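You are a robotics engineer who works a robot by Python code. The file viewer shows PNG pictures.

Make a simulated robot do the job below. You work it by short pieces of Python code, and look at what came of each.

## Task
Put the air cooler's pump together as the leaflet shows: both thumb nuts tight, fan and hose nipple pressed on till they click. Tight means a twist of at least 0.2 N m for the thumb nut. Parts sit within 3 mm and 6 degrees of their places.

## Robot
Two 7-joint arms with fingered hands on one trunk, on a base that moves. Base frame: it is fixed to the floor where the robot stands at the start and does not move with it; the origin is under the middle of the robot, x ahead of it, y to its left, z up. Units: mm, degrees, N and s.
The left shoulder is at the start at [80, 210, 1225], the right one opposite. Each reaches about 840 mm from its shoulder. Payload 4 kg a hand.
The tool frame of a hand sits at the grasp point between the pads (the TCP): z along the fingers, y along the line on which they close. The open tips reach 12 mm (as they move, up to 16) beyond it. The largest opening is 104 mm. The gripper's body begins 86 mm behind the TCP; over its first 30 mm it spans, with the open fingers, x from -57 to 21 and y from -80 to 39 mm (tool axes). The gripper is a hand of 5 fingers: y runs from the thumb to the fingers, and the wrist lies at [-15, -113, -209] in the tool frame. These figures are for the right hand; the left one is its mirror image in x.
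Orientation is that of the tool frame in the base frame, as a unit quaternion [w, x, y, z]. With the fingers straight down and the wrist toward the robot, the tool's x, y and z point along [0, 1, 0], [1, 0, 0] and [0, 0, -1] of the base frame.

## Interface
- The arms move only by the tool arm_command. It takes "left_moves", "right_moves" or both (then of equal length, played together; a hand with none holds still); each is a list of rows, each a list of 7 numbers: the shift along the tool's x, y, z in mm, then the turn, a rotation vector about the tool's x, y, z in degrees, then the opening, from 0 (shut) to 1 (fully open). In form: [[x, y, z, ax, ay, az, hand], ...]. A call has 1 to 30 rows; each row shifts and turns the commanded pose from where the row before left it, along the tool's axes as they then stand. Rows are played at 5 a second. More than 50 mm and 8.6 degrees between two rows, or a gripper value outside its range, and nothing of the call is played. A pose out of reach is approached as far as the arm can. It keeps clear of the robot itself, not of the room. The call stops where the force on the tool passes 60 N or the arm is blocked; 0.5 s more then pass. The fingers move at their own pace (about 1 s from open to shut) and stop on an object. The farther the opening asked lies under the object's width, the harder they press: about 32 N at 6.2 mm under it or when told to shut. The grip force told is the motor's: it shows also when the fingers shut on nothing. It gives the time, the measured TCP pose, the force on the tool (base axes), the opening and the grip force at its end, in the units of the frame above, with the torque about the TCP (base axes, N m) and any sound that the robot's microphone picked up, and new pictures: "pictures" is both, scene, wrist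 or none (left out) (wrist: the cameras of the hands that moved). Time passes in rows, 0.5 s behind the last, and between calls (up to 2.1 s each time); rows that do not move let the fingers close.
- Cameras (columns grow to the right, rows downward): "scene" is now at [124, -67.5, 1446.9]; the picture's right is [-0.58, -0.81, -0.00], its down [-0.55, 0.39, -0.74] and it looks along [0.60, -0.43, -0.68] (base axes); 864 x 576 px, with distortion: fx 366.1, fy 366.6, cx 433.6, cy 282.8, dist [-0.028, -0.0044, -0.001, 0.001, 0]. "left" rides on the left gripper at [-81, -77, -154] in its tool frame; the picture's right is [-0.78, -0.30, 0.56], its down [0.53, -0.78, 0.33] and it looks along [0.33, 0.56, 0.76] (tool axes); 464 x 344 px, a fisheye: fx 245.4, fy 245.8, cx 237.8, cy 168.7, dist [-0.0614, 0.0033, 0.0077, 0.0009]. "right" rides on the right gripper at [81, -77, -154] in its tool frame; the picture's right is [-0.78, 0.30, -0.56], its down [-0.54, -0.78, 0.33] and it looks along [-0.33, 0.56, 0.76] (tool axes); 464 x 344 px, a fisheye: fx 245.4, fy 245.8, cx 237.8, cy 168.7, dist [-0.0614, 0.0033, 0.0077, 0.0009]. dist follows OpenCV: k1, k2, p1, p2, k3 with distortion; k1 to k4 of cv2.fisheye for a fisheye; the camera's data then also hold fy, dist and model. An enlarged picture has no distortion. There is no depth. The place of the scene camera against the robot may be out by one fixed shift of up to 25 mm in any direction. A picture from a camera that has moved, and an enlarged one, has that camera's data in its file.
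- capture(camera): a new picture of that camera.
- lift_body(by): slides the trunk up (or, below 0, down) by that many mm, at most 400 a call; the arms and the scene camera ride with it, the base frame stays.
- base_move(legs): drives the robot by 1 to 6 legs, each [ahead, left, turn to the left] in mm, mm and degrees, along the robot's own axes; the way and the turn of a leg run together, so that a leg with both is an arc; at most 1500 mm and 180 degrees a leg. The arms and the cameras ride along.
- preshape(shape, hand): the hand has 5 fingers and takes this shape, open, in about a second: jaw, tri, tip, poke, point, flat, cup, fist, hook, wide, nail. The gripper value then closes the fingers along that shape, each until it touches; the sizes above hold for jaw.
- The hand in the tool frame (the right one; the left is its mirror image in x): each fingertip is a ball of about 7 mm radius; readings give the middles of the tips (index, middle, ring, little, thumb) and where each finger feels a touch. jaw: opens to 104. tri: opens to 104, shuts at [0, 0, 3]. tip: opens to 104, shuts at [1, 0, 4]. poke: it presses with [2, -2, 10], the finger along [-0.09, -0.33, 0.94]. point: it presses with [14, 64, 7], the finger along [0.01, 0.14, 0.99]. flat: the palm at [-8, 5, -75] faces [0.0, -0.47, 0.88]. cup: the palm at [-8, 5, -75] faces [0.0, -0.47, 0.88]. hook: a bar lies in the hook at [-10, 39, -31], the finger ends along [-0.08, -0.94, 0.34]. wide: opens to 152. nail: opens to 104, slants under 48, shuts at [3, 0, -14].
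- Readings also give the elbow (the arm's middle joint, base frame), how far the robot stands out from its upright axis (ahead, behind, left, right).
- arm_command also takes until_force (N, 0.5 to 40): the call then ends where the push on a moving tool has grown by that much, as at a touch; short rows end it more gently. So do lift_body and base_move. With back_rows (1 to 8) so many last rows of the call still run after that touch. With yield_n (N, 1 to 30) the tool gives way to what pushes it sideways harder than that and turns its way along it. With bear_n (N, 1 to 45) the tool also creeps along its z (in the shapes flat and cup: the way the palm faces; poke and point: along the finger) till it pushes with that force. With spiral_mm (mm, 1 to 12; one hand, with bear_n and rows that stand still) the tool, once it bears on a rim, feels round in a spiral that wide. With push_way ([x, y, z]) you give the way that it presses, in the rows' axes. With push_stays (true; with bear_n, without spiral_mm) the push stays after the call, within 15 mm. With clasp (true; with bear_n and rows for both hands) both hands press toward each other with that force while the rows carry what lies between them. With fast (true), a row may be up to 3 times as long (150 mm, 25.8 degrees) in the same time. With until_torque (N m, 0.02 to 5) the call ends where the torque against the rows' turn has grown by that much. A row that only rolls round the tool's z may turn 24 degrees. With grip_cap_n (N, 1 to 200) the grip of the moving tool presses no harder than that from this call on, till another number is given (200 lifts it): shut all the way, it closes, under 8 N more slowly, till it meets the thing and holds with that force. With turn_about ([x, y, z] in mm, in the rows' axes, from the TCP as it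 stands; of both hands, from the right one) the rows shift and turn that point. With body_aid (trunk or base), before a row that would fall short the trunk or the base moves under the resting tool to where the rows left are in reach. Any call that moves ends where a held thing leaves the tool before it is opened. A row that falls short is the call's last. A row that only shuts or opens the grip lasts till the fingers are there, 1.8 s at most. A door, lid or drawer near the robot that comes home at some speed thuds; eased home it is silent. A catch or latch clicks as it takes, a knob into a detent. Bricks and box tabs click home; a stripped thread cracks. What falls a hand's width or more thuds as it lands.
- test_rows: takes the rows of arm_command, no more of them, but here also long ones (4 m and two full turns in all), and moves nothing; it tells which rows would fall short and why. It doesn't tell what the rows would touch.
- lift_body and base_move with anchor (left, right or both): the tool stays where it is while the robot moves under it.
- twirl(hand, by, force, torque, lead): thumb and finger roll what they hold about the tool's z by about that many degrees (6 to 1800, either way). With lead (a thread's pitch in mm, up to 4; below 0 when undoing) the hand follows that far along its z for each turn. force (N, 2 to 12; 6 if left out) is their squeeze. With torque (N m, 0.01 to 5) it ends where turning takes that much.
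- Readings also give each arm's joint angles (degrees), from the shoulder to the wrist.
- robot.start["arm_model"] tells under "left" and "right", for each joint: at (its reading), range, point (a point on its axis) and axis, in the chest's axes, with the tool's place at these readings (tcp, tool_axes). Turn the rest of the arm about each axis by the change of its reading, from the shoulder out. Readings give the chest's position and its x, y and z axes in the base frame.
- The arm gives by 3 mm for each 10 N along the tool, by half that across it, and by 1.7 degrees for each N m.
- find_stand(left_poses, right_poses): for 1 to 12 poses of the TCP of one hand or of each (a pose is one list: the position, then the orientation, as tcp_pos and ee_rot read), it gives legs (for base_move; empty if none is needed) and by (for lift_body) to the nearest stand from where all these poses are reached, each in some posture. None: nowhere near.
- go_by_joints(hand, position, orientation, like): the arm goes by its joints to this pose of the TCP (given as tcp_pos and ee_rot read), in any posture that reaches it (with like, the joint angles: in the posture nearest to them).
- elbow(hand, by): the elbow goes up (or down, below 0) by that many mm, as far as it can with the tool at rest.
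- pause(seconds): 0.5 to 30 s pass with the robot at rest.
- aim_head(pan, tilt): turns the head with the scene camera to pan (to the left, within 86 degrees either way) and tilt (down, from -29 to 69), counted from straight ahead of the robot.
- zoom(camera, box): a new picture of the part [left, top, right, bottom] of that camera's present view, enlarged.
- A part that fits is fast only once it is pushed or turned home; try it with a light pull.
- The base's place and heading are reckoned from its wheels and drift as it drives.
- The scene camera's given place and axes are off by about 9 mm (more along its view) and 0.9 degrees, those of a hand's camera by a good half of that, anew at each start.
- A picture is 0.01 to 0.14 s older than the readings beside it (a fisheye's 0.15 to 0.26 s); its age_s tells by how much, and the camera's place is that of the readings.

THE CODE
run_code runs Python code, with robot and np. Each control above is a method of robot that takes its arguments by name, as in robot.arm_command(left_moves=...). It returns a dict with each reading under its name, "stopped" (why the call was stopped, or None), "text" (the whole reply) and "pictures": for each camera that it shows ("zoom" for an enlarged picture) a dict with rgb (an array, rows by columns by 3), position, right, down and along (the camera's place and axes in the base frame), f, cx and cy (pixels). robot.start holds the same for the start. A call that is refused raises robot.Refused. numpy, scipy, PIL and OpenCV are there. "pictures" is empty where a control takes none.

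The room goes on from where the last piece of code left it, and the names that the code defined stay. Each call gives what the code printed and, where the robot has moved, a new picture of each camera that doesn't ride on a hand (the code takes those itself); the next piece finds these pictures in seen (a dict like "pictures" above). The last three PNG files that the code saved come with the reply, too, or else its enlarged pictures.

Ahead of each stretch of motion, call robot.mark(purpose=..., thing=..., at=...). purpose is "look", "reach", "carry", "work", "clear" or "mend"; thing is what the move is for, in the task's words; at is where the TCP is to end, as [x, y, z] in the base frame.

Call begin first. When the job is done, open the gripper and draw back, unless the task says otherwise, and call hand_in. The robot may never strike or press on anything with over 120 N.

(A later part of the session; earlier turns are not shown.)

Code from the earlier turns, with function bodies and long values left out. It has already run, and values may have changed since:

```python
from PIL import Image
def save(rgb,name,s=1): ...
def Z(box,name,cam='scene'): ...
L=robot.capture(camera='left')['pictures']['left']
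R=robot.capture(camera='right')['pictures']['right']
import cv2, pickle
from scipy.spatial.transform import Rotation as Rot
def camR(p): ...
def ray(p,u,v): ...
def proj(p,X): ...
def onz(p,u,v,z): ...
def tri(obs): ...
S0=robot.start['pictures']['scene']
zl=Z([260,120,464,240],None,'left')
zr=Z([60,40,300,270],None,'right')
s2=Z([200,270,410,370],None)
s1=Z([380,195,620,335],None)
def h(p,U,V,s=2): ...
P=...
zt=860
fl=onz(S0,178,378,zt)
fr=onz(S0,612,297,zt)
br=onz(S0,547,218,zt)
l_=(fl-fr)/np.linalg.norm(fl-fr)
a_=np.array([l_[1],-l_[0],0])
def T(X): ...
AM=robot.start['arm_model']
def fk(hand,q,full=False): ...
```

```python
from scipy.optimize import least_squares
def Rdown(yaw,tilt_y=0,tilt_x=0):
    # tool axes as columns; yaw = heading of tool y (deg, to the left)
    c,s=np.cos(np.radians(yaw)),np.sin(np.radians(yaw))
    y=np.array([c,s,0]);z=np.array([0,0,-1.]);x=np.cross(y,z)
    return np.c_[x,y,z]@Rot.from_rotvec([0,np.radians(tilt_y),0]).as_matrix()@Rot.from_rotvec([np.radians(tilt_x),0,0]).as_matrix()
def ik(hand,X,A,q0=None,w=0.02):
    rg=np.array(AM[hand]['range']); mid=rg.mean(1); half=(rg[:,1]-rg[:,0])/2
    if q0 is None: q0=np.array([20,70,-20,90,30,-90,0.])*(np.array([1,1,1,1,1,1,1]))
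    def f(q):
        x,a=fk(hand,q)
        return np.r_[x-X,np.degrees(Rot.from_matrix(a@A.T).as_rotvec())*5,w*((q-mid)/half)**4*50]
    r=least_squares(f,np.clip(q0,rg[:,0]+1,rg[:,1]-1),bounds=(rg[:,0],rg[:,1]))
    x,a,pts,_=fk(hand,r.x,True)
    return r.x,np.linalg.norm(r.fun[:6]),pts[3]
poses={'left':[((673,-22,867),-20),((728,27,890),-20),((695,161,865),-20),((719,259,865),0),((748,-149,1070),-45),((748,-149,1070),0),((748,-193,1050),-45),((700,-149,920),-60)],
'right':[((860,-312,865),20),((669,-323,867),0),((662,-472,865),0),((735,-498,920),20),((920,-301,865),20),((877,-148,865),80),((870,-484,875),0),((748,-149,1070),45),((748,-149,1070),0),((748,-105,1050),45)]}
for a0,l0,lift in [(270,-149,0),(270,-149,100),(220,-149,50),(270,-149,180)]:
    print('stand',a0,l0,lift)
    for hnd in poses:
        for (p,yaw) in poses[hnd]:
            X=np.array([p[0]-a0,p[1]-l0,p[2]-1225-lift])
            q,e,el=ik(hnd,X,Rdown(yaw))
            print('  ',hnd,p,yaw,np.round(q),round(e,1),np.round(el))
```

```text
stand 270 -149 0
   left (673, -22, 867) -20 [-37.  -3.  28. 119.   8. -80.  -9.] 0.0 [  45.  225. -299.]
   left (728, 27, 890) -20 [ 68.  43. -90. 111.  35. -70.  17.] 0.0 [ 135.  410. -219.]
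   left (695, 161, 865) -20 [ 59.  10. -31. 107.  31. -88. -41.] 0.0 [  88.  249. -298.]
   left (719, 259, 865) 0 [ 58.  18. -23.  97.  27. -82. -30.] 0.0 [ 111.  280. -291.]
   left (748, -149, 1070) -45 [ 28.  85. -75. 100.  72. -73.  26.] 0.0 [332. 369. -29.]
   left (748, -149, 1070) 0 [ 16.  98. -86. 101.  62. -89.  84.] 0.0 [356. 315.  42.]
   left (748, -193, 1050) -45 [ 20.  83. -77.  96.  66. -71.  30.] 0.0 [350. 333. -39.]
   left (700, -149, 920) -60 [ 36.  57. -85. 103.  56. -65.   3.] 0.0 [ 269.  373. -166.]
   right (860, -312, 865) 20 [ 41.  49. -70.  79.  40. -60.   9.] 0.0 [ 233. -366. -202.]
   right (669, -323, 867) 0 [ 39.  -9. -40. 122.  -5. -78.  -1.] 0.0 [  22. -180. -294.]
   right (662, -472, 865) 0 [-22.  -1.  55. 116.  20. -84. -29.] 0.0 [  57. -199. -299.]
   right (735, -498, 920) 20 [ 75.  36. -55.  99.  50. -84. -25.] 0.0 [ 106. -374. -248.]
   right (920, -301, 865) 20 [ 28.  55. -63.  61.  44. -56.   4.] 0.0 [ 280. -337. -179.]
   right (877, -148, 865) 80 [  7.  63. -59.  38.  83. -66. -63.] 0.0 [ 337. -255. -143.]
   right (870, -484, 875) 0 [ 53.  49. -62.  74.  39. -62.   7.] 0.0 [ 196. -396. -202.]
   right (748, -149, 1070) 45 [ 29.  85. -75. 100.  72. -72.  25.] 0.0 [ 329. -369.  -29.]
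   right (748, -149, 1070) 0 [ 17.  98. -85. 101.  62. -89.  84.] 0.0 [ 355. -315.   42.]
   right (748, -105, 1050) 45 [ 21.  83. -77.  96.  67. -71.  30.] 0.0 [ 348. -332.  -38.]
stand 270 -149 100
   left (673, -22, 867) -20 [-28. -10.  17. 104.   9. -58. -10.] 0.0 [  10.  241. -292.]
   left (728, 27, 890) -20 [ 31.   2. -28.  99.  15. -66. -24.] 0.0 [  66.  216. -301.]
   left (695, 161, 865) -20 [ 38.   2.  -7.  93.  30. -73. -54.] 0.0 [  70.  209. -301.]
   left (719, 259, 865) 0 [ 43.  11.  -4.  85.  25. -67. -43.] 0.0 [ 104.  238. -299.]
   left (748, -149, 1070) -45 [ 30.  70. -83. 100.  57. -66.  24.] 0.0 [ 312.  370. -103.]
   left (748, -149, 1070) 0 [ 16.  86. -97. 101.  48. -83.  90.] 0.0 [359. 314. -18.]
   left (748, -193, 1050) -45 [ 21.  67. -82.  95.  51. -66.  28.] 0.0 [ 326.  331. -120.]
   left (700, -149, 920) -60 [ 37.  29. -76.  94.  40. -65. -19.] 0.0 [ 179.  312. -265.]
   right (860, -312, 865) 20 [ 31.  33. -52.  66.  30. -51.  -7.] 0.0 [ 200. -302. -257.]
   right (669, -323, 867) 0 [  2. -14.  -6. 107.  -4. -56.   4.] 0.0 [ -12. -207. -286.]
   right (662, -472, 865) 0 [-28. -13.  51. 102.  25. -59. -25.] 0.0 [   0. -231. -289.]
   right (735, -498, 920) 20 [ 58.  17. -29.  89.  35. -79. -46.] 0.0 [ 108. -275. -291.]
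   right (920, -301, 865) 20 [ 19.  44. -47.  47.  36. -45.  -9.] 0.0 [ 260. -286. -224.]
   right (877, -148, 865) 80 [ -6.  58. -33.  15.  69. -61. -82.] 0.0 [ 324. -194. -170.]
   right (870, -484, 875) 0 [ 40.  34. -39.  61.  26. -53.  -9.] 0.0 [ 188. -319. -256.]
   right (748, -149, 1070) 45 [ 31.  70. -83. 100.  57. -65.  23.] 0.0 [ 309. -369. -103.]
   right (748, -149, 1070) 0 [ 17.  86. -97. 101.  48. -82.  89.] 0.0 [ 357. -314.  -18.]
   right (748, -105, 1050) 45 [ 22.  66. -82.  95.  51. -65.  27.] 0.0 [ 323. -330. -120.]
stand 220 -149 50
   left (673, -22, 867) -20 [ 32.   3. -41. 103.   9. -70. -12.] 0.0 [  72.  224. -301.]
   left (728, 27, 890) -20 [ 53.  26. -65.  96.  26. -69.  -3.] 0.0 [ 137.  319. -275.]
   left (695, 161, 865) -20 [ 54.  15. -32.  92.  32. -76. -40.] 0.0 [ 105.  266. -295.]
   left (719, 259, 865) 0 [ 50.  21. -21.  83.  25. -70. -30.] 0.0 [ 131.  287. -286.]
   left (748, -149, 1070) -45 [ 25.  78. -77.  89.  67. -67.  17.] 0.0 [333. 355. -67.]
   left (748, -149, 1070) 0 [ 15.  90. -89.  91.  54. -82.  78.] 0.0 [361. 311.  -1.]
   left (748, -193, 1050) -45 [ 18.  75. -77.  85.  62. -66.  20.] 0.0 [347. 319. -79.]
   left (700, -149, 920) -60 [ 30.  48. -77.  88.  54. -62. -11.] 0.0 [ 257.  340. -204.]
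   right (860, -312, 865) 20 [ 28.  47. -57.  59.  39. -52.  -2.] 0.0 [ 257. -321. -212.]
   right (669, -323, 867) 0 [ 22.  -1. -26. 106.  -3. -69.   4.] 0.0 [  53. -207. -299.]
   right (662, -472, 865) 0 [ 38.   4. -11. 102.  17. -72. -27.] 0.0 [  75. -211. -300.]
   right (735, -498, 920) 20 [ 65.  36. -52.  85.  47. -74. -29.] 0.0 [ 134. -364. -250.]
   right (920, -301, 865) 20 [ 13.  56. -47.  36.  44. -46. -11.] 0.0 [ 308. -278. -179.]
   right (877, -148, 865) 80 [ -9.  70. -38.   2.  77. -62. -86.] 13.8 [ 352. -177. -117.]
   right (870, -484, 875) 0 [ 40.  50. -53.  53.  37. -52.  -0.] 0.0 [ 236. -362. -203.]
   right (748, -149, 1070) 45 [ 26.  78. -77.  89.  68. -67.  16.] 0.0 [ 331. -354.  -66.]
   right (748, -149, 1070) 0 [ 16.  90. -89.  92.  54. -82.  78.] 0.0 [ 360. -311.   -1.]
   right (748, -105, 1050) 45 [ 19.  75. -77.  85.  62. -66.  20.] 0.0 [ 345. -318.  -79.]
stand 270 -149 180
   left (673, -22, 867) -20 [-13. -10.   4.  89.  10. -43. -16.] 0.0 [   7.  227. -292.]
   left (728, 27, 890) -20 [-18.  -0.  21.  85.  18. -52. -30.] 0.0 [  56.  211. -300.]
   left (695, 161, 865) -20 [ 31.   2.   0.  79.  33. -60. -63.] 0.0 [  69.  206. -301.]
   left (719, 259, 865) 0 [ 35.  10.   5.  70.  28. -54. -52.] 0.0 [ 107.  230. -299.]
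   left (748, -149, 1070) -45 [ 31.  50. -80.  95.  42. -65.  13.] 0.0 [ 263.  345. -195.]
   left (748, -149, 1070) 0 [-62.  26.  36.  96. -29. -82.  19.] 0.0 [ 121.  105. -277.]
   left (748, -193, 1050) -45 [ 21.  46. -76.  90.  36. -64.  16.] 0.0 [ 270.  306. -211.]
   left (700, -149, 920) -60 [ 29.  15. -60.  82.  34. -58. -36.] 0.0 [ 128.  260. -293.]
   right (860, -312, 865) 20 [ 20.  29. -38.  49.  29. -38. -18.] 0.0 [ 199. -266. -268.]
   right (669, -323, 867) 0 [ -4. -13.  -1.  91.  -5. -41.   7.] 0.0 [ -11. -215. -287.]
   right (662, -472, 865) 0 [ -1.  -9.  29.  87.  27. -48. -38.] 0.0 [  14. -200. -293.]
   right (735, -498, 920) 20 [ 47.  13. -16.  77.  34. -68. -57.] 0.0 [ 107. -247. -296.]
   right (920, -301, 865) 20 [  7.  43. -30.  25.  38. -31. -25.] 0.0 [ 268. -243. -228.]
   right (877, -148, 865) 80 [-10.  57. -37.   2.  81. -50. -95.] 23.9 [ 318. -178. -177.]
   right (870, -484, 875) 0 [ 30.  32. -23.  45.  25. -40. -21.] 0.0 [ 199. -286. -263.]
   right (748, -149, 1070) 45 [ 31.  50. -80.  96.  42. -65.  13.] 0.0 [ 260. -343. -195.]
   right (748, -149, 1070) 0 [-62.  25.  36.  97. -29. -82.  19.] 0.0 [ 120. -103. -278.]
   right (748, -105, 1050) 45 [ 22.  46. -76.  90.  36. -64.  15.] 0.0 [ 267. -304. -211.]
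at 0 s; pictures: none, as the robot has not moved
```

```python
import time
from scipy.spatial.transform import Slerp
from scipy.ndimage import gaussian_filter1d
ST={'r':robot.start}
def q2R(q): return Rot.from_quat([q[1],q[2],q[3],q[0]]).as_matrix()
def R2q(R): q=Rot.from_matrix(R).as_quat(); return [float(q[3]),float(q[0]),float(q[1]),float(q[2])]
# work frame: origin WO, axes WR in base frame (identity until the drive is done)
WO=np.zeros(3); WR=np.eye(3)
def toW(X): return WR.T@(np.array(X,float)-WO)
def toB(X): return WR@np.array(X,float)+WO
def upd(r):
    if 'left_tcp_pos' in r or 'right_tcp_pos' in r:
        n=dict(ST['r']); n.update(r); ST['r']=n
    return r
def pose(hand):
    r=ST['r']; return toW(r[hand+'_tcp_pos']),WR.T@q2R(r[hand+'_ee_rot'])
OPEN={'left':1.0,'right':1.0}
def plan(hand,wps,v=45,w=7.5,n=None,smooth=0.9,start=None):
    X0,R0=start if start is not None else pose(hand)
    Xs=[X0];Rs=[R0];Os=[OPEN[hand]]
    for wp in wps:
        X,R,o=(list(wp)+[None,None])[:3]
        Xs.append(np.array(X,float) if X is not None else Xs[-1]);Rs.append(R if R is not None else Rs[-1]);Os.append(o if o is not None else Os[-1])
    seg=[max(np.linalg.norm(Xs[i+1]-Xs[i])/v,np.degrees(Rot.from_matrix(Rs[i].T@Rs[i+1]).magnitude())/w,abs(Os[i+1]-Os[i])/0.25,1e-3) for i in range(len(Xs)-1)]
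    s=np.r_[0,np.cumsum(seg)]; Ls=s[-1]
    N=max(2,int(np.ceil(Ls*20))); ss=np.linspace(0,Ls,N+1)
    D=np.array([np.interp(ss,s,[x[k] for x in Xs]) for k in range(3)]).T
    if smooth and len(Xs)>2:
        pad=min(N,int(4*smooth*10)); E=np.r_[2*D[0]-D[pad:0:-1],D,2*D[-1]-D[-2:-pad-2:-1]]
        D=gaussian_filter1d(E,smooth*10,axis=0,mode='nearest')[pad:pad+N+1]; D[0]=Xs[0];D[-1]=Xs[-1]
    if n is None: n=max(1,int(np.ceil(Ls+(1.5 if Ls>1.5 else 0.3))))
    wv=np.ones(n)
    if n>=4: wv[0]=0.5;wv[-1]=0.35;wv[-2]=0.75
    elif n>=2: wv[-1]=0.6
    t=np.cumsum(wv)/wv.sum()*Ls; t[-1]=Ls
    sl=Slerp(s,Rot.from_matrix(Rs)); rows=[];Xp,Rp=X0,R0
    for ti in t:
        X=np.array([np.interp(ti,ss,D[:,k]) for k in range(3)]);R=sl(min(ti,s[-1])).as_matrix();o=float(np.interp(ti,s,Os))
        rows.append([float(a) for a in np.r_[Rp.T@(X-Xp),np.degrees(Rot.from_matrix(Rp.T@R).as_rotvec()),o]]);Xp,Rp=X,R
    return rows
def show(r,hands=('left','right')):
    for hd in hands:
        if hd+'_tcp_pos' not in r: continue
        X,R=pose(hd)
        print(hd,'t',r.get('time'),'X',X,'yaw %.1f'%np.degrees(np.arctan2(R[1,1],R[0,1])),'z',R[:,2].round(3),'F',WR.T@np.array(r[hd+'_contact_force']),'M',WR.T@np.array(r[hd+'_moment']),'open',r[hd+'_opening'],'grip',r[hd+'_gripper_force'],'q',r[hd+'_joint angles'])
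    if r.get('stopped'): print('STOPPED:',r['stopped'])
    known=('time','trunk travel left (down, up)','robot x, y, heading','stands out','chest position','chest axes','head pan, tilt','stopped','text','pictures','arm_model')
    for k in r:
        if k in known: continue
        if any(k==hd+'_'+s for hd in('left','right') for s in('tcp_pos','ee_rot','contact_force','moment','opening','gripper_force','shape','fingertips','joint angles','elbow')): continue
        print('  >',k,':',r[k])
def mark(purpose,thing,at): robot.mark(purpose=purpose,thing=thing,at=[float(round(a,1)) for a in toB(at)])
def run(hand,rows,quiet=False,**kw):
    r=upd(robot.arm_command(**{hand+'_moves':rows},**kw)); OPEN[hand]=rows[-1][6]
    if not quiet: show(r,(hand,))
    return r
def go(hand,wps,v=45,w=7.5,n=None,smooth=0.9,**kw): return run(hand,plan(hand,wps,v,w,n,smooth),**kw)
def both(lw,rw,v=45,w=7.5,test=False,**kw):
    n=max(len(plan('left',lw,v,w)),len(plan('right',rw,v,w)))
    a=plan('left',lw,v,w,n);b=plan('right',rw,v,w,n)
    if test: print(n,robot.test_rows(left_moves=a,right_moves=b)['text']); return
    r=upd(robot.arm_command(left_moves=a,right_moves=b,**kw));OPEN['left']=a[-1][6];OPEN['right']=b[-1][6];show(r);return r
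def test(hand,wps,**kw):
    rows=plan(hand,wps,**kw); print(len(rows),robot.test_rows(**{hand+'_moves':rows})['text'])
both([((380,290,1080),Rdown(-40))],[((380,-310,1100),Rdown(40))],test=True)
# base outline from the wrist pictures
for z in (150,250,330): print(z,onz(R,49,265,z),onz(R,36,215,z),onz(L,410,309,z),onz(L,372,312,z))
```

```text
11 every row is in reach
left fingertips at the last pose, as now bent (base frame): [[420.0, 250.0, 1076.0], [432.0, 262.0, 1075.0], [443.0, 275.0, 1079.0], [451.0, 288.0, 1098.0], [334.0, 330.0, 1077.0]]
right fingertips at the last pose, as now bent (base frame): [[420.0, -267.0, 1098.0], [432.0, -279.0, 1097.0], [443.0, -292.0, 1101.0], [451.0, -305.0, 1120.0], [334.0, -347.0, 1098.0]]
150 [ 106.08 -233.97  150.  ] [272.31 -65.42 150.  ] [ 211.34 -162.36  150.  ] [295.67   8.25 150.  ]
250 [ 120.4  -248.97  250.  ] [272.66 -94.6  250.  ] [ 238.49 -160.45  250.  ] [315.62  -4.38 250.  ]
330 [ 131.86 -260.98  330.  ] [ 272.93 -117.95  330.  ] [ 260.2  -158.92  330.  ] [331.59 -14.48 330.  ]
at 0 s; pictures: scene
```

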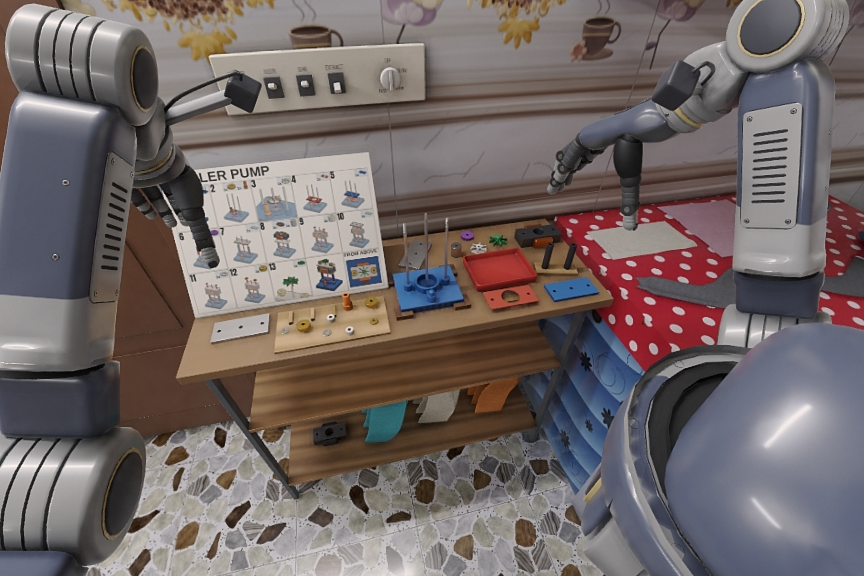

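```python
HEAD=-23.0
WR=Rot.from_euler('z',HEAD,degrees=True).as_matrix()
pumpB=tri(P['rodC'])[0]
WO=np.r_[(pumpB-WR@np.array([485,0,0]))[:2],0]
print('stand',WO)
def Tinv(t): return a_*t[0]+l_*t[1]+np.array([0,0,t[2]])
F={}
for k in ['nipple','nutR','nutL','thrust','spA','spB','wA','wB','rodL','rodC','rodR','gasL','gasR','rotor']: F[k]=toW(tri(P[k])[0])
for k,(u,v,z) in dict(slinger=(313,180,866),imp=(353,222,868),staL=(515,175,883),staR=(621,161,883),tubeL=(611,214,935),tubeR=(694,214,935),covL=(625,381,866),covC=(686,371,866),covR=(747,360,866),plBn=(108,283,865),plBc=(128,246,865),plBf=(146,213,865),stub=(184,382,905),fan=(424,186,878)).items(): F[k]=toW(onz(s1,u,v,z))
for k,(u,v,z) in dict(plAl=(81,332,860),plAc=(172,315,860),plAr=(262,299,860)).items(): F[k]=toW(onz(s2,u,v,z))
for k in F: print(k,F[k])
def picW(p,cam):
    q=dict(p); q['position']=toW(p['position'])
    for k in('right','down','along'): q[k]=WR.T@np.array(p[k])
    q['cam']=cam; return q
def cap(cam): return picW(robot.capture(camera=cam)['pictures'][cam],cam)
def snap(full,X,half=None):
    cam=full['cam']; H,W=full['rgb'].shape[:2]
    if (np.array(X)-full['position'])@full['along']<10: return None
    u,v=proj(full,X)[0]
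    if not(4<u<W-4 and 4<v<H-4): return None
    hw,hh=((72,48) if cam=='scene' else (36,36)) if half is None else ((half*1.5,half) if cam=='scene' else (half,half))
    box=[max(0,u-hw),max(0,v-hh),min(W,u+hw),min(H,v+hh)]
    z=picW(robot.zoom(camera=cam,box=[int(round(b)) for b in box])['pictures']['zoom'],cam)
    return z
DB={}
def harvest(tag,cams,feats):
    for cam in cams:
        full=cap(cam); d={'full':full,'z':{},'read':dict((k,v) for k,v in ST['r'].items() if k not in('pictures','arm_model'))}
        for k in feats:
            z=snap(full,F[k])
            if z is not None: d['z'][k]=z
        DB[(tag,cam)]=d
t0=time.time(); harvest('start',['scene','left','right'],list(F)); print(time.time()-t0,{k:len(v['z']) for k,v in DB.items()})
save(np.zeros((8,8,3),np.uint8),'a.png')
```

```text
stand [ 191.89 -228.62    0.  ]
nipple [461.94 176.23 902.86]
nutR [456.32 125.82 879.23]
nutL [423.48 269.52 873.67]
thrust [407.7  126.27 867.47]
spA [432.47 213.94 872.56]
spB [389.15 176.82 873.31]
wA [425.81 309.53 860.25]
wB [399.42 223.14 864.12]
rodL [ 485.87   43.77 1042.81]
rodC [ 485.      0.   1059.97]
rodR [ 483.09  -43.73 1044.74]
gasL [ 409.4  -132.84  866.61]
gasR [ 408.11 -217.93  869.13]
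rotor [ 606.11 -103.08  878.3 ]
slinger [ 662.55 -149.62  866.  ]
imp [ 602.32 -162.15  868.  ]
staL [ 612.68 -290.75  883.  ]
staR [ 612.34 -376.37  883.  ]
tubeL [ 489.52 -296.39  935.  ]
tubeR [ 477.66 -349.29  935.  ]
covL [ 405.16 -281.28  866.  ]
covC [ 405.16 -323.98  866.  ]
covR [ 406.01 -367.88  866.  ]
plBn [576.    24.75 865.  ]
plBc [614.13   3.46 865.  ]
plBf [650.36 -16.9  865.  ]
stub [426.34   3.14 905.  ]
fan [ 620.74 -222.57  878.  ]
plAl [451.69 454.23 860.  ]
plAc [453.57 410.54 860.  ]
plAr [454.88 366.31 860.  ]
117.65521740913391 {('start', 'scene'): 31, ('start', 'left'): 15, ('start', 'right'): 31}
at 0 s; pictures: a.png
```

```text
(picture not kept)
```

```python
mark('reach','pump parts (hands ready before driving to the table)',toW([380,290,1080]))
r=both([(toW([380,290,1080]),Rdown(-40-HEAD))],[(toW([380,-310,1100]),Rdown(40-HEAD))])
print(r['text'])
```

```text
left t 3.4 X [ -31.42  553.65 1078.2 ] yaw -17.1 z [ 0.01 -0.   -1.  ] F [ 0.35 -0.07 -1.  ] M [0.   0.   0.02] open 103.6 grip 0.1 q [79.8, 61.5, -50.8, 116.2, 87.4, -99.3, -14.4]
right t 3.4 X [ 203.75    0.14 1100.5 ] yaw 62.9 z [ 0.  0. -1.] F [ 0.21 -0.24  1.2 ] M [ 0.   -0.01 -0.02] open 103.9 grip 0.0 q [82.8, 68.7, -51.3, 113.0, 94.0, -97.0, -15.2]
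  > left joints allow a turn about the tool's z of : [110.0, -100.0]
  > right joints allow a turn about the tool's z of : [100.0, -100.0]
time: 3.4
left_tcp_pos: [379.3, 293.3, 1078.2]
left_ee_rot: [0.003, 0.907, 0.422, 0.001]
left_contact_force: [0.3, -0.2, -1.0]
left_moment: [0.0, 0.0, 0.02]
left_opening: 103.6
left_gripper_force: 0.1
left_shape: jaw
left_fingertips: [[-5.8, 57.8, 3.5], [10.6, 59.6, 4.3], [28.1, 59.4, -0.1], [43.2, 57.1, -18.9], [0.2, -58.8, 2.4]]
left_joint angles: [79.8, 61.5, -50.8, 116.2, 87.4, -99.3, -14.4]
left_elbow: [109.5, 468.0, 1072.0]
right_tcp_pos: [379.5, -308.1, 1100.5]
right_ee_rot: [0.001, 0.423, 0.906, 0.002]
right_contact_force: [0.1, -0.3, 1.2]
right_moment: [0.0, -0.01, -0.02]
right_opening: 103.9
right_gripper_force: 0.0
right_shape: jaw
right_fingertips: [[6.0, 57.8, 2.5], [-10.9, 58.4, 3.8], [-28.1, 59.1, 0.4], [-43.0, 57.3, -19.3], [-0.1, -58.9, 1.9]]
right_joint angles: [82.8, 68.7, -51.3, 113.0, 94.0, -97.0, -15.2]
right_elbow: [99.5, -485.5, 1102.9]
left joints allow a turn about the tool's z of: [110.0, -100.0]
right joints allow a turn about the tool's z of: [100.0, -100.0]
trunk travel left (down, up): [-600.0, 240.0]
robot x, y, heading: [1.9, 2.4, 0.2]
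stands out: [461.0, 270.0, 536.0, 553.0]
chest position: [2.8, -0.5, 1223.9]
chest axes: [[1.0, 0.0001, -0.0016], [-0.0001, 1.0, 0.0001], [0.0016, -0.0001, 1.0]]
head pan, tilt: [-35.6, 42.3]
at 3 s; pictures: scene
```

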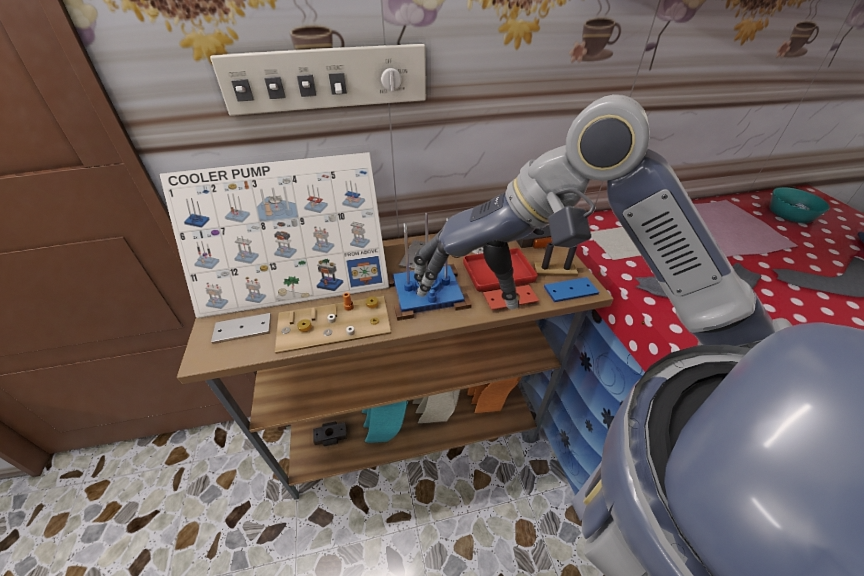

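```python
harvest('pre',['right'],['nipple','nutR','nutL','thrust','spA','spB','wA','wB','rodL','rodC','rodR','plAl','plAc','plAr','plBn','plBc','plBf','gasL','rotor'])
x0,y0,h0=ST['r']['robot x, y, heading']
th=np.radians(HEAD-h0); d=Rot.from_euler('z',-h0,degrees=True).as_matrix()[:2,:2]@(WO[:2]-[x0,y0])
V=np.array([[np.sin(th),-(1-np.cos(th))],[1-np.cos(th),np.sin(th)]])/th
tw=np.linalg.solve(V,d); print(tw,np.degrees(th))
mark('reach','pump base on the table',[380,290,1080])
r=upd(robot.base_move(legs=[[float(tw[0]),float(tw[1]),float(np.degrees(th))]])); show(r); print(r['robot x, y, heading'],r['stands out'])
r=upd(robot.aim_head(pan=0,tilt=50)); print(r['head pan, tilt'],toW(r['chest position']))
```

```text
[ 233.5 -190.2] -23.2
left t 6.0 X [ 379.24  284.63 1078.2 ] yaw -39.9 z [-0.01 -0.   -1.  ] F [ 0.61  0.37 -0.2 ] M [-0.03  0.02  0.  ] open 103.6 grip 0.1 q [79.7, 61.8, -50.8, 116.1, 87.5, -99.5, -14.2]
right t 6.0 X [ 378.78 -316.22 1100.3 ] yaw 40.2 z [ 0.  0. -1.] F [0.74 0.31 0.8 ] M [ 0.   -0.01 -0.01] open 103.9 grip 0.1 q [82.9, 68.6, -51.3, 113.1, 94.0, -97.1, -15.3]
[192.0, -234.1, -22.9] [461.0, 270.0, 537.0, 552.0]
[-0.1, 49.9] [   3.17   -6.68 1225.2 ]
at 7 s; pictures: scene, 120_zoom.png, 121_zoom.png, 122_zoom.png
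```

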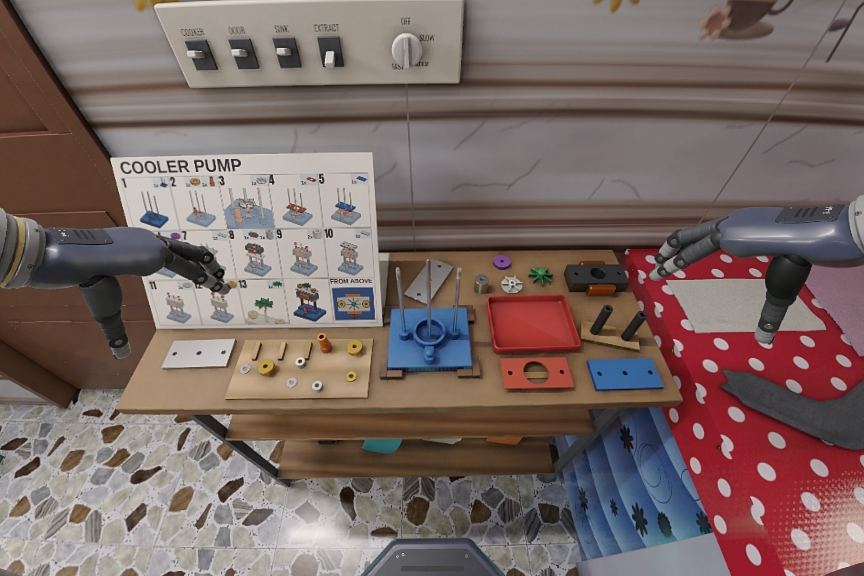

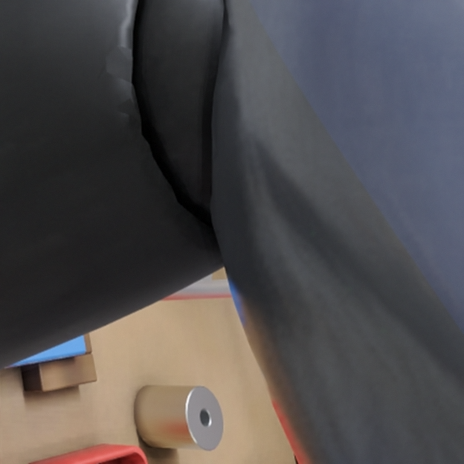

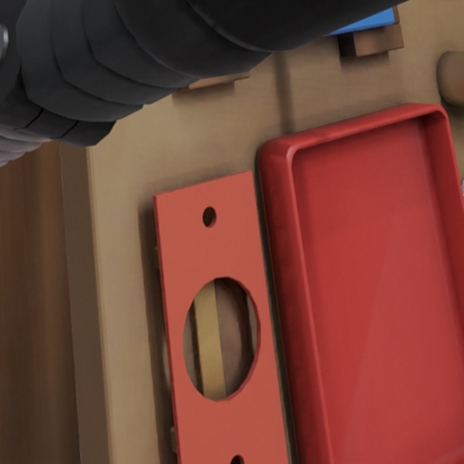

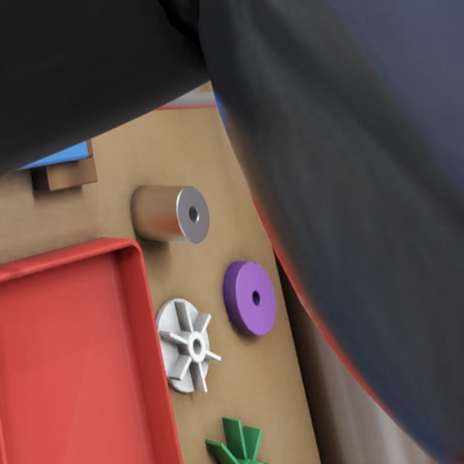

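```python
harvest('A',['scene','left','right'],list(F))
print({k:len(v['z']) for k,v in DB.items()})
save(np.hstack([DB[('A','left')]['full']['rgb'],DB[('A','right')]['full']['rgb']]),'a.png',1.5)
zA1=picW(Z([370,245,530,385],'b.png'),'scene')
zA2=picW(Z([215,315,385,410],'c.png'),'scene')
```

```text
{('start', 'scene'): 31, ('start', 'left'): 15, ('start', 'right'): 31, ('pre', 'right'): 19, ('A', 'scene'): 31, ('A', 'left'): 23, ('A', 'right'): 25}
at 7 s; pictures: a.png, b.png, c.png
```

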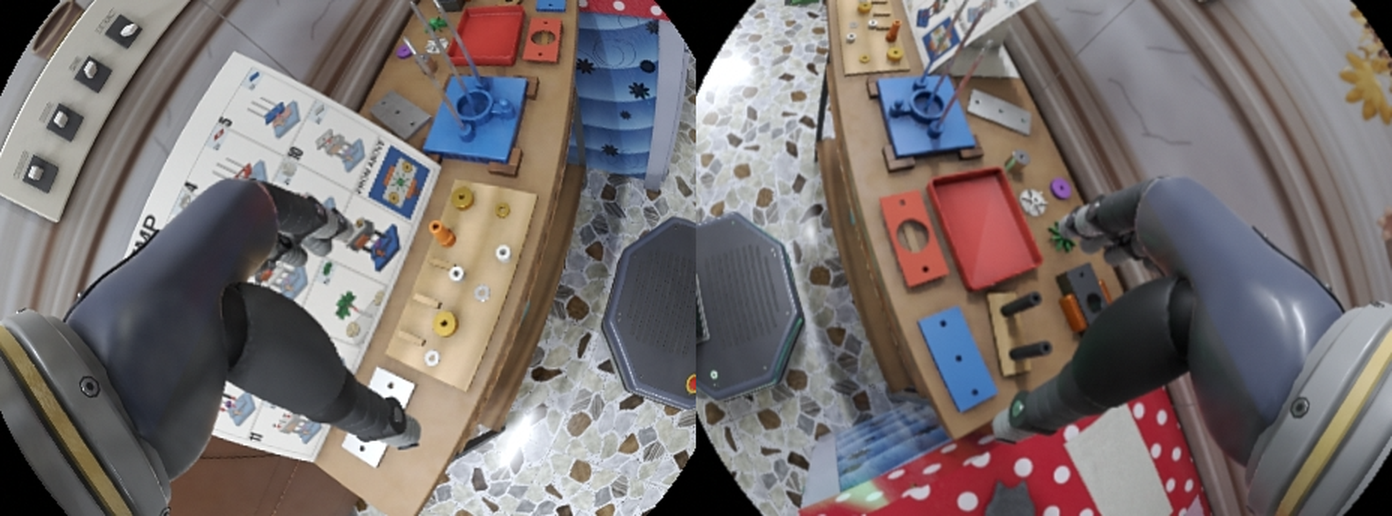

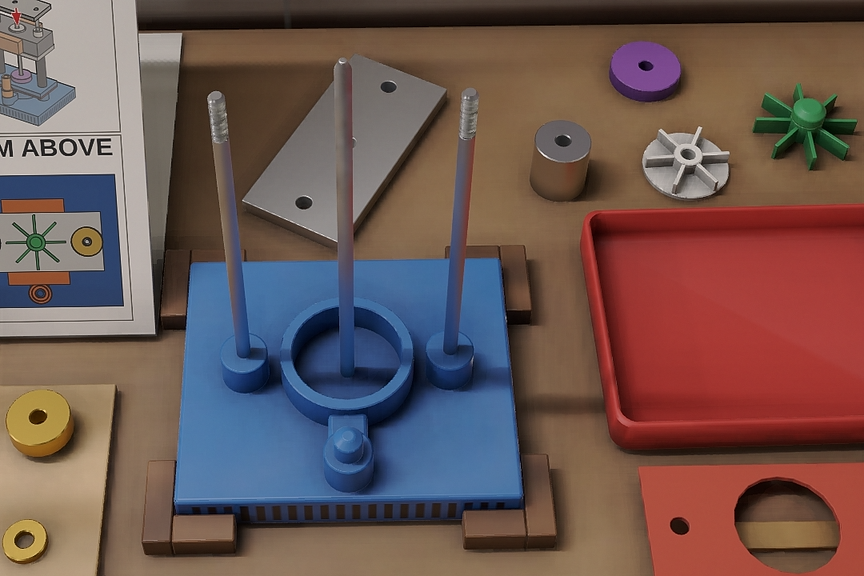

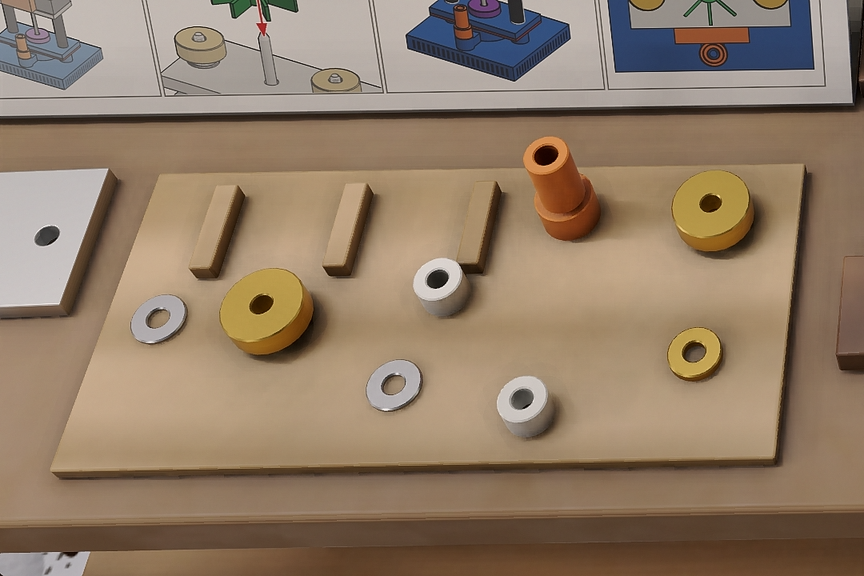

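```python
def dirc(p,u,v):
    o,d=ray(p,u,v); c=np.linalg.inv(camR(p))@d; return c/np.linalg.norm(c)
def orth(M):
    U,_,Vt=np.linalg.svd(M); return U@Vt
VIEWS={}  # (tag,cam)->(pos,R,old)
def addview(key,p,old=False): VIEWS[key]=(np.array(p['position'],float),orth(camR(p)),old)
for key,d in DB.items(): addview(key,d['full'],key[0] in('start','pre'))
OBS={}  # (tag,cam,feat)->(dir in cam, sigma rad)
def ob(key,feat,p,u,v,sig): OBS[key+(feat,)]=(dirc(p,u,v),sig)
for k,o in P.items():
    for p,u,v in o:
        cam='scene' if (p is s1 or p is s2) else ('left' if p is zl else 'right')
        ob(('start',cam),k,p,u,v,0.002)
for k,(u,v) in dict(slinger=(313,180),imp=(353,222),staL=(515,175),staR=(621,161),tubeL=(611,214),tubeR=(694,214),covC=(686,371),covR=(747,360),plBc=(128,246),plBf=(146,213)).items(): ob(('start','scene'),k,s1,u,v,0.002)
for k,(u,v) in dict(plAl=(81,332),plAc=(172,315)).items(): ob(('start','scene'),k,s2,u,v,0.002)
for k,(u,v) in dict(rotor=(563,140),slinger=(645,65),imp=(687,154),plBn=(303,202),plBf=(388,87),gasL=(680,525),rodL=(216,93),rodC=(343,59),rodR=(470,90)).items(): ob(('A','scene'),k,zA1,u,v,0.002)
for k,(u,v) in dict(nipple=(545,155),nutR=(710,203),thrust=(694,351),spA=(438,279),spB=(522,398),wB=(394,383),wA=(158,317),nutL=(260,304),plAr=(47,235)).items(): ob(('A','scene'),k,zA2,u,v,0.002)
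for k,(u,v) in dict(nipple=(436,227),nutR=(463,196),thrust=(502,209),spA=(456,273),spB=(503,253),wB=(483,293),nutL=(444,323),wA=(432,357),plAr=(394,384),plAl=(362,447),gasL=(541,55),plBn=(413,122),plBc=(398,114),slinger=(403,50)).items(): ob(('A','left'),k,*h(DB[('A','left')]['full'],u,v,1.5),0.004)
for k,(u,v) in dict(gasL=(902,206),gasR=(926,269),covL=(944,324),covC=(958,357),covR=(972,391),tubeL=(1037,296),tubeR=(1047,345),rotor=(1022,156),slinger=(1062,188),imp=(1036,202),plBn=(981,102),plBc=(1002,112),plBf=(1021,122),nutR=(896,53),thrust=(864,58),spB=(852,37),spA=(879,26),nipple=(896,21),staL=(1085,277)).items(): ob(('A','right'),k,*h(DB[('A','right')]['full'],u-696,v,1.5),0.004)
CAL={'scene':np.zeros(6),'left':np.zeros(6),'right':np.zeros(6),'shift':np.zeros(3),'odo':np.zeros(3),'view':{}}
def truecam(pos,Rm,cam,old=False,cal=None,vw=None):
    cal=cal or CAL; c=cal[cam]
    p=pos+Rm@c[:3]; Rr=Rm@Rot.from_rotvec(np.radians(c[3:])).as_matrix()
    if cam=='scene': p=p+(Rot.from_euler('z',23,degrees=True).apply(cal['shift']) if old else cal['shift'])
    if vw is not None: p=p+vw[:3]; Rr=Rot.from_rotvec(np.radians(vw[3:])).as_matrix()@Rr
    if old:
        Ro=Rot.from_euler('z',cal['odo'][2],degrees=True).as_matrix(); p=Ro@p+np.r_[cal['odo'][:2],0]; Rr=Ro@Rr
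    return p,Rr
EXTRA=[]
def BA(vs=(0.4,0.08),verbose=True,fs=2.0):
    feats=sorted(set(k[2] for k in OBS)); views=sorted(set(k[:2] for k in OBS))
    fi={f:i for i,f in enumerate(feats)}
    byv={v:[k for k in OBS if k[:2]==v] for v in views}
    Dv={v:(np.array([fi[k[2]] for k in byv[v]]),np.array([OBS[k][0] for k in byv[v]]),np.array([OBS[k][1] for k in byv[v]])) for v in views}
    def un(x):
        cal={'scene':x[0:6],'left':x[6:12],'right':x[12:18],'shift':x[18:21],'odo':x[21:24]}
        cal['view']={v:x[24+6*i:30+6*i] for i,v in enumerate(views)}
        return cal,x[24+6*len(views):].reshape(-1,3)
    def res(x,det=False):
        cal,X=un(x); out=[];dd={}
        for v in views:
            p,Rr=truecam(VIEWS[v][0],VIEWS[v][1],v[1],VIEWS[v][2],cal,cal['view'][v])
            idx,D,sg=Dv[v]; c=(X[idx]-p)@Rr; dist=np.linalg.norm(c,axis=1); e=c/dist[:,None]-D
            r=e/sg[:,None]; n=np.linalg.norm(r,axis=1); wgt=np.sqrt(np.log1p((n/fs)**2)+1e-12)*fs/(n+1e-9)
            out.append((r*wgt[:,None]).ravel())
            if det:
                for k,ee,di in zip(byv[v],e,dist): dd[k]=np.linalg.norm(ee)*di
            out.append(cal['view'][v]/np.array([vs[0]]*3+[vs[1]]*3))
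        out+= [cal['scene']/[4,4,7,.55,.55,.55],cal['left']/[2.5,2.5,4,.33,.33,.33],cal['right']/[2.5,2.5,4,.33,.33,.33],cal['shift']/12,cal['odo']/[6,6,.6]]
        out.append(((X-X0)/50).ravel())
        Xd={f:X[fi[f]] for f in feats}
        for e in EXTRA: out.append(np.atleast_1d(e(Xd)))
        return dd if det else np.concatenate(out)
    X0=np.array([F[f] for f in feats])
    x=np.r_[CAL['scene'],CAL['left'],CAL['right'],CAL['shift'],CAL['odo'],np.concatenate([CAL['view'].get(v,np.zeros(6)) for v in views]),X0.ravel()]
    s=least_squares(res,x,x_scale='jac',max_nfev=40)
    cal,X=un(s.x); CAL.update(cal)
    for f in feats: F[f]=X[fi[f]]
    cov=np.linalg.inv(s.jac.T@s.jac); sd=np.sqrt(np.diag(cov)); _,Xs=un(sd)
    dd=res(s.x,True)
    if verbose:
        print('cost',s.cost,'n',len(OBS))
        for i,k in enumerate(['scene','left','right']): print(k,CAL[k],'+-',sd[6*i:6*i+6])
        print('shift',CAL['shift'],'odo',CAL['odo'])
        print('rms mm',{v:round(float(np.sqrt(np.mean([dd[k]**2 for k in byv[v]]))),2) for v in views})
        print('worst',[(k,round(float(dd[k]),1)) for k in sorted(dd,key=dd.get)[::-1][:8]])
    if verbose==2:
        for f in feats: print(f,F[f],Xs[fi[f]],sum(k[2]==f for k in OBS))
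    return dd
dd=BA(verbose=2)
```

```text
cost 21.560005263800754 n 107
scene [-1.47  0.21  6.25  0.64  0.4   0.38] +- [3.36 3.49 4.86 0.24 0.25 0.23]
left [-1.92  0.14  3.13 -0.02 -0.13  0.18] +- [1.92 1.93 2.52 0.23 0.23 0.23]
right [ 1.99  0.99  0.65 -0.04  0.16 -0.25] +- [2.03 2.16 2.82 0.24 0.22 0.22]
shift [  0.22  -2.03 -11.52] odo [ 2.56 -2.18  0.37]
rms mm {('A', 'left'): 1.69, ('A', 'right'): 3.33, ('A', 'scene'): 0.36, ('start', 'left'): 0.51, ('start', 'right'): 0.37, ('start', 'scene'): 0.6}
worst [(('A', 'right', 'spA'), 12.0), (('A', 'right', 'plBn'), 4.9), (('A', 'left', 'slinger'), 4.3), (('A', 'right', 'plBf'), 3.9), (('A', 'right', 'nipple'), 3.4), (('A', 'left', 'plBn'), 2.9), (('A', 'right', 'gasL'), 2.5), (('A', 'left', 'plAr'), 2.2)]
covC [ 412.93 -327.51  862.2 ] [3.01 3.16 5.32] 2
covL [ 414.64 -286.92  860.02] [2.74 2.82 5.  ] 3
covR [ 410.12 -368.52  865.52] [3.18 3.53 5.67] 2
gasL [ 416.05 -137.12  863.18] [2.02 2.2  3.84] 5
gasR [ 416.09 -222.3   865.6 ] [2.54 2.47 4.59] 3
imp [ 614.79 -170.39  860.02] [4.   2.6  5.01] 3
nipple [466.31 175.13 899.25] [1.87 1.67 3.67] 6
nutL [426.44 267.09 872.19] [1.91 1.77 4.2 ] 5
nutR [462.21 124.23 873.81] [1.79 1.71 3.66] 6
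plAc [459.   398.24 859.43] [33.66 16.51 33.35] 1
plAl [459.29 442.26 857.33] [5.52 4.34 8.46] 2
plAr [458.57 354.   861.29] [2.39 2.3  4.91] 5
plBc [626.05  -3.98 858.54] [3.34 2.3  4.36] 3
plBf [659.48 -24.87 860.53] [4.48 2.23 5.17] 3
plBn [586.42  16.47 860.26] [2.57 1.91 3.98] 6
rodC [ 484.17   -4.07 1061.28] [3.37 1.85 3.66] 3
rodL [ 484.31   38.89 1044.93] [3.21 1.9  3.71] 3
rodR [ 484.71  -47.   1044.89] [3.51 1.85 3.83] 3
rotor [ 603.   -105.89  884.71] [3.51 2.19 4.49] 4
slinger [ 675.44 -157.36  860.31] [4.   2.65 4.68] 4
spA [436.93 212.16 868.99] [1.84 1.7  3.96] 6
spB [393.76 175.34 869.28] [1.6  1.7  3.67] 6
staL [ 626.98 -299.8   875.35] [5.59 3.4  5.91] 2
staR [ 613.29 -377.01  884.86] [35.31 24.   26.49] 1
thrust [412.88 124.7  863.09] [1.63 1.72 3.6 ] 6
tubeL [ 496.07 -299.26  932.7 ] [3.75 2.91 4.98] 2
tubeR [ 482.45 -350.8   933.4 ] [3.95 3.36 5.42] 2
wA [428.11 306.27 860.03] [2.02 1.93 4.52] 5
wB [403.19 221.14 861.28] [1.75 1.72 4.01] 5
at 7 s; pictures: none, as the robot has not moved
```

```python
from scipy.ndimage import map_coordinates, gaussian_filter
from PIL import ImageDraw
def cpic(p,key=None):
    old=key is not None and key[0] in('start','pre')
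    pos,Rr=truecam(np.array(p['position']),orth(camR(p)),p['cam'],old,None,CAL['view'].get(key))
    q=dict(p); q['position']=pos; q['right'],q['down'],q['along']=Rr.T; q['raw']=p; return q
def ortho(q,C,half=20,res=0.2,ex=(0,-1,0),ey=(-1,0,0)):
    n=int(2*half/res)+1; g=np.linspace(-half,half,n); U,Vv=np.meshgrid(g,g)
    X=np.array(C)+U[...,None]*np.array(ex)+Vv[...,None]*np.array(ey)
    uv=proj(q,X.reshape(-1,3)).reshape(n,n,2).astype(np.float32)
    return cv2.remap(q['rgb'],uv[...,0],uv[...,1],cv2.INTER_CUBIC)
def montage(ims,labels,cols,name):
    hh=max(i.shape[0] for i in ims);ww=max(i.shape[1] for i in ims); rows=(len(ims)+cols-1)//cols
    M=Image.new('RGB',(cols*(ww+2),rows*(hh+2)));d=ImageDraw.Draw(M)
    for i,(im,lb) in enumerate(zip(ims,labels)):
        x,y=(i%cols)*(ww+2),(i//cols)*(hh+2); M.paste(Image.fromarray(im),(x,y)); d.text((x+2,y+1),str(lb),fill=(255,255,0))
    M.save(name)
key=('A','scene'); ims=[];lb=[]
for k,z in DB[key]['z'].items():
    im=ortho(cpic(z,key),F[k],20,0.2).copy()
    for t in range(0,201,25): im[197:,t]=255; im[t,197:]=255
    ims.append(im);lb.append(k)
montage(ims,lb,7,'a.png')
```

```text
at 7 s; pictures: a.png
```

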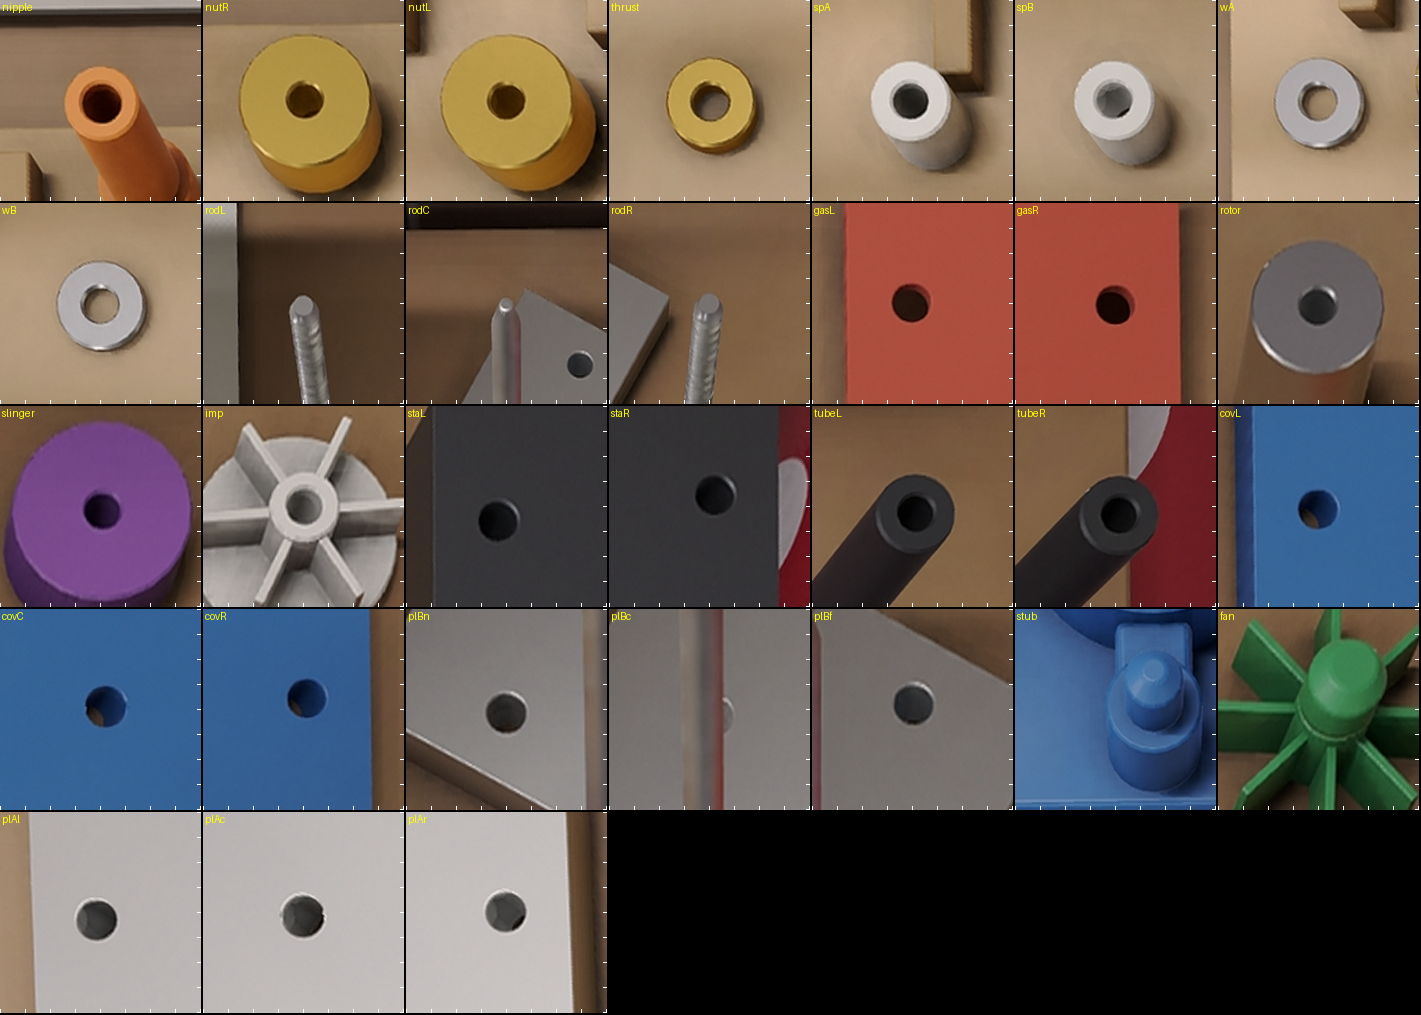

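```python
RAD=dict(nipple=[4.0,7.4],nutR=[3.6,13],nutL=[3.6,13],thrust=[4,8.9],spA=[3.8,7.9],spB=[3.8,7.9],wA=[3.9,8.9],wB=[3.9,8.9],rotor=[3.8,13],slinger=[3.8,18],imp=[3.8,7],tubeL=[3.9,7.9],tubeR=[3.9,7.9],gasL=[3.85],gasR=[3.85],staL=[4],staR=[4],covL=[4],covC=[4],covR=[4],plBn=[4],plBc=[4],plBf=[4],plAl=[4],plAc=[4],plAr=[4])
def fitc(q,C,radii,search=4,res=0.1,ex=(0,-1,0),ey=(-1,0,0),arcs=None):
    half=max(radii)+search+2; im=ortho(q,C,half,res,ex,ey); n=im.shape[0]; c0=(n-1)/2
    g=np.sqrt(im.astype(float)+4)
    sg=0.22/res
    gx=gaussian_filter(g,(sg,sg,0),order=(0,1,0)); gy=gaussian_filter(g,(sg,sg,0),order=(1,0,0))
    th=np.linspace(0,2*np.pi,48,endpoint=False); ct,st=np.cos(th),np.sin(th)
    G=np.array([np.linalg.norm(gx*a+gy*b,axis=2)-0.5*np.linalg.norm(-gx*b+gy*a,axis=2) for a,b in zip(ct,st)])
    G=np.sign(G)*np.sqrt(np.minimum(np.abs(G),0.5))
    m=int(search/res); off=np.arange(-m,m+1); S=np.zeros((2*m+1,2*m+1))
    for r in radii:
        for i in range(len(th)):
            yy,xx=np.meshgrid(c0+off+r/res*st[i],c0+off+r/res*ct[i],indexing='ij')
            S+=map_coordinates(G[i],[yy,xx],order=1)
    S/=len(th)*len(radii); j,i=np.unravel_index(S.argmax(),S.shape)
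    dx,dy=off[i]*res,off[j]*res
    X=np.array(C)+dx*np.array(ex)+dy*np.array(ey)
    ov=im.copy()
    for r in radii:
        for t in np.linspace(0,2*np.pi,24,endpoint=False):
            cv2.circle(ov,(int(round(c0+(dx+r*np.cos(t))/res)),int(round(c0+(dy+r*np.sin(t))/res))),1,(0,255,0),-1)
    return X,float(S.max()),ov
AUTO={}
def autofit(keys,search=4,name='a.png',feats=None,cols=12,sz=116):
    ims=[];lb=[]
    for key in keys:
        for k,z in DB[key]['z'].items():
            if k not in RAD or (feats and k not in feats): continue
            q=cpic(z,key); X,sc,ov=fitc(q,F[k],RAD[k],search)
            uv=proj(q,X)[0]; AUTO[key+(k,)]=(dirc(z,*uv),sc,X-F[k])
            ims.append(cv2.resize(ov,(sz,sz),interpolation=cv2.INTER_AREA)); lb.append('%s%s %s %.2f'%(key[0][0],key[1][0],k,sc))
    montage(ims,lb,cols,name)
autofit([('A','scene'),('A','left'),('A','right')],5,'a.png')
autofit([('start','scene'),('start','left'),('start','right'),('pre','right')],5,'b.png')
```

```text
at 7 s; pictures: a.png, b.png
```

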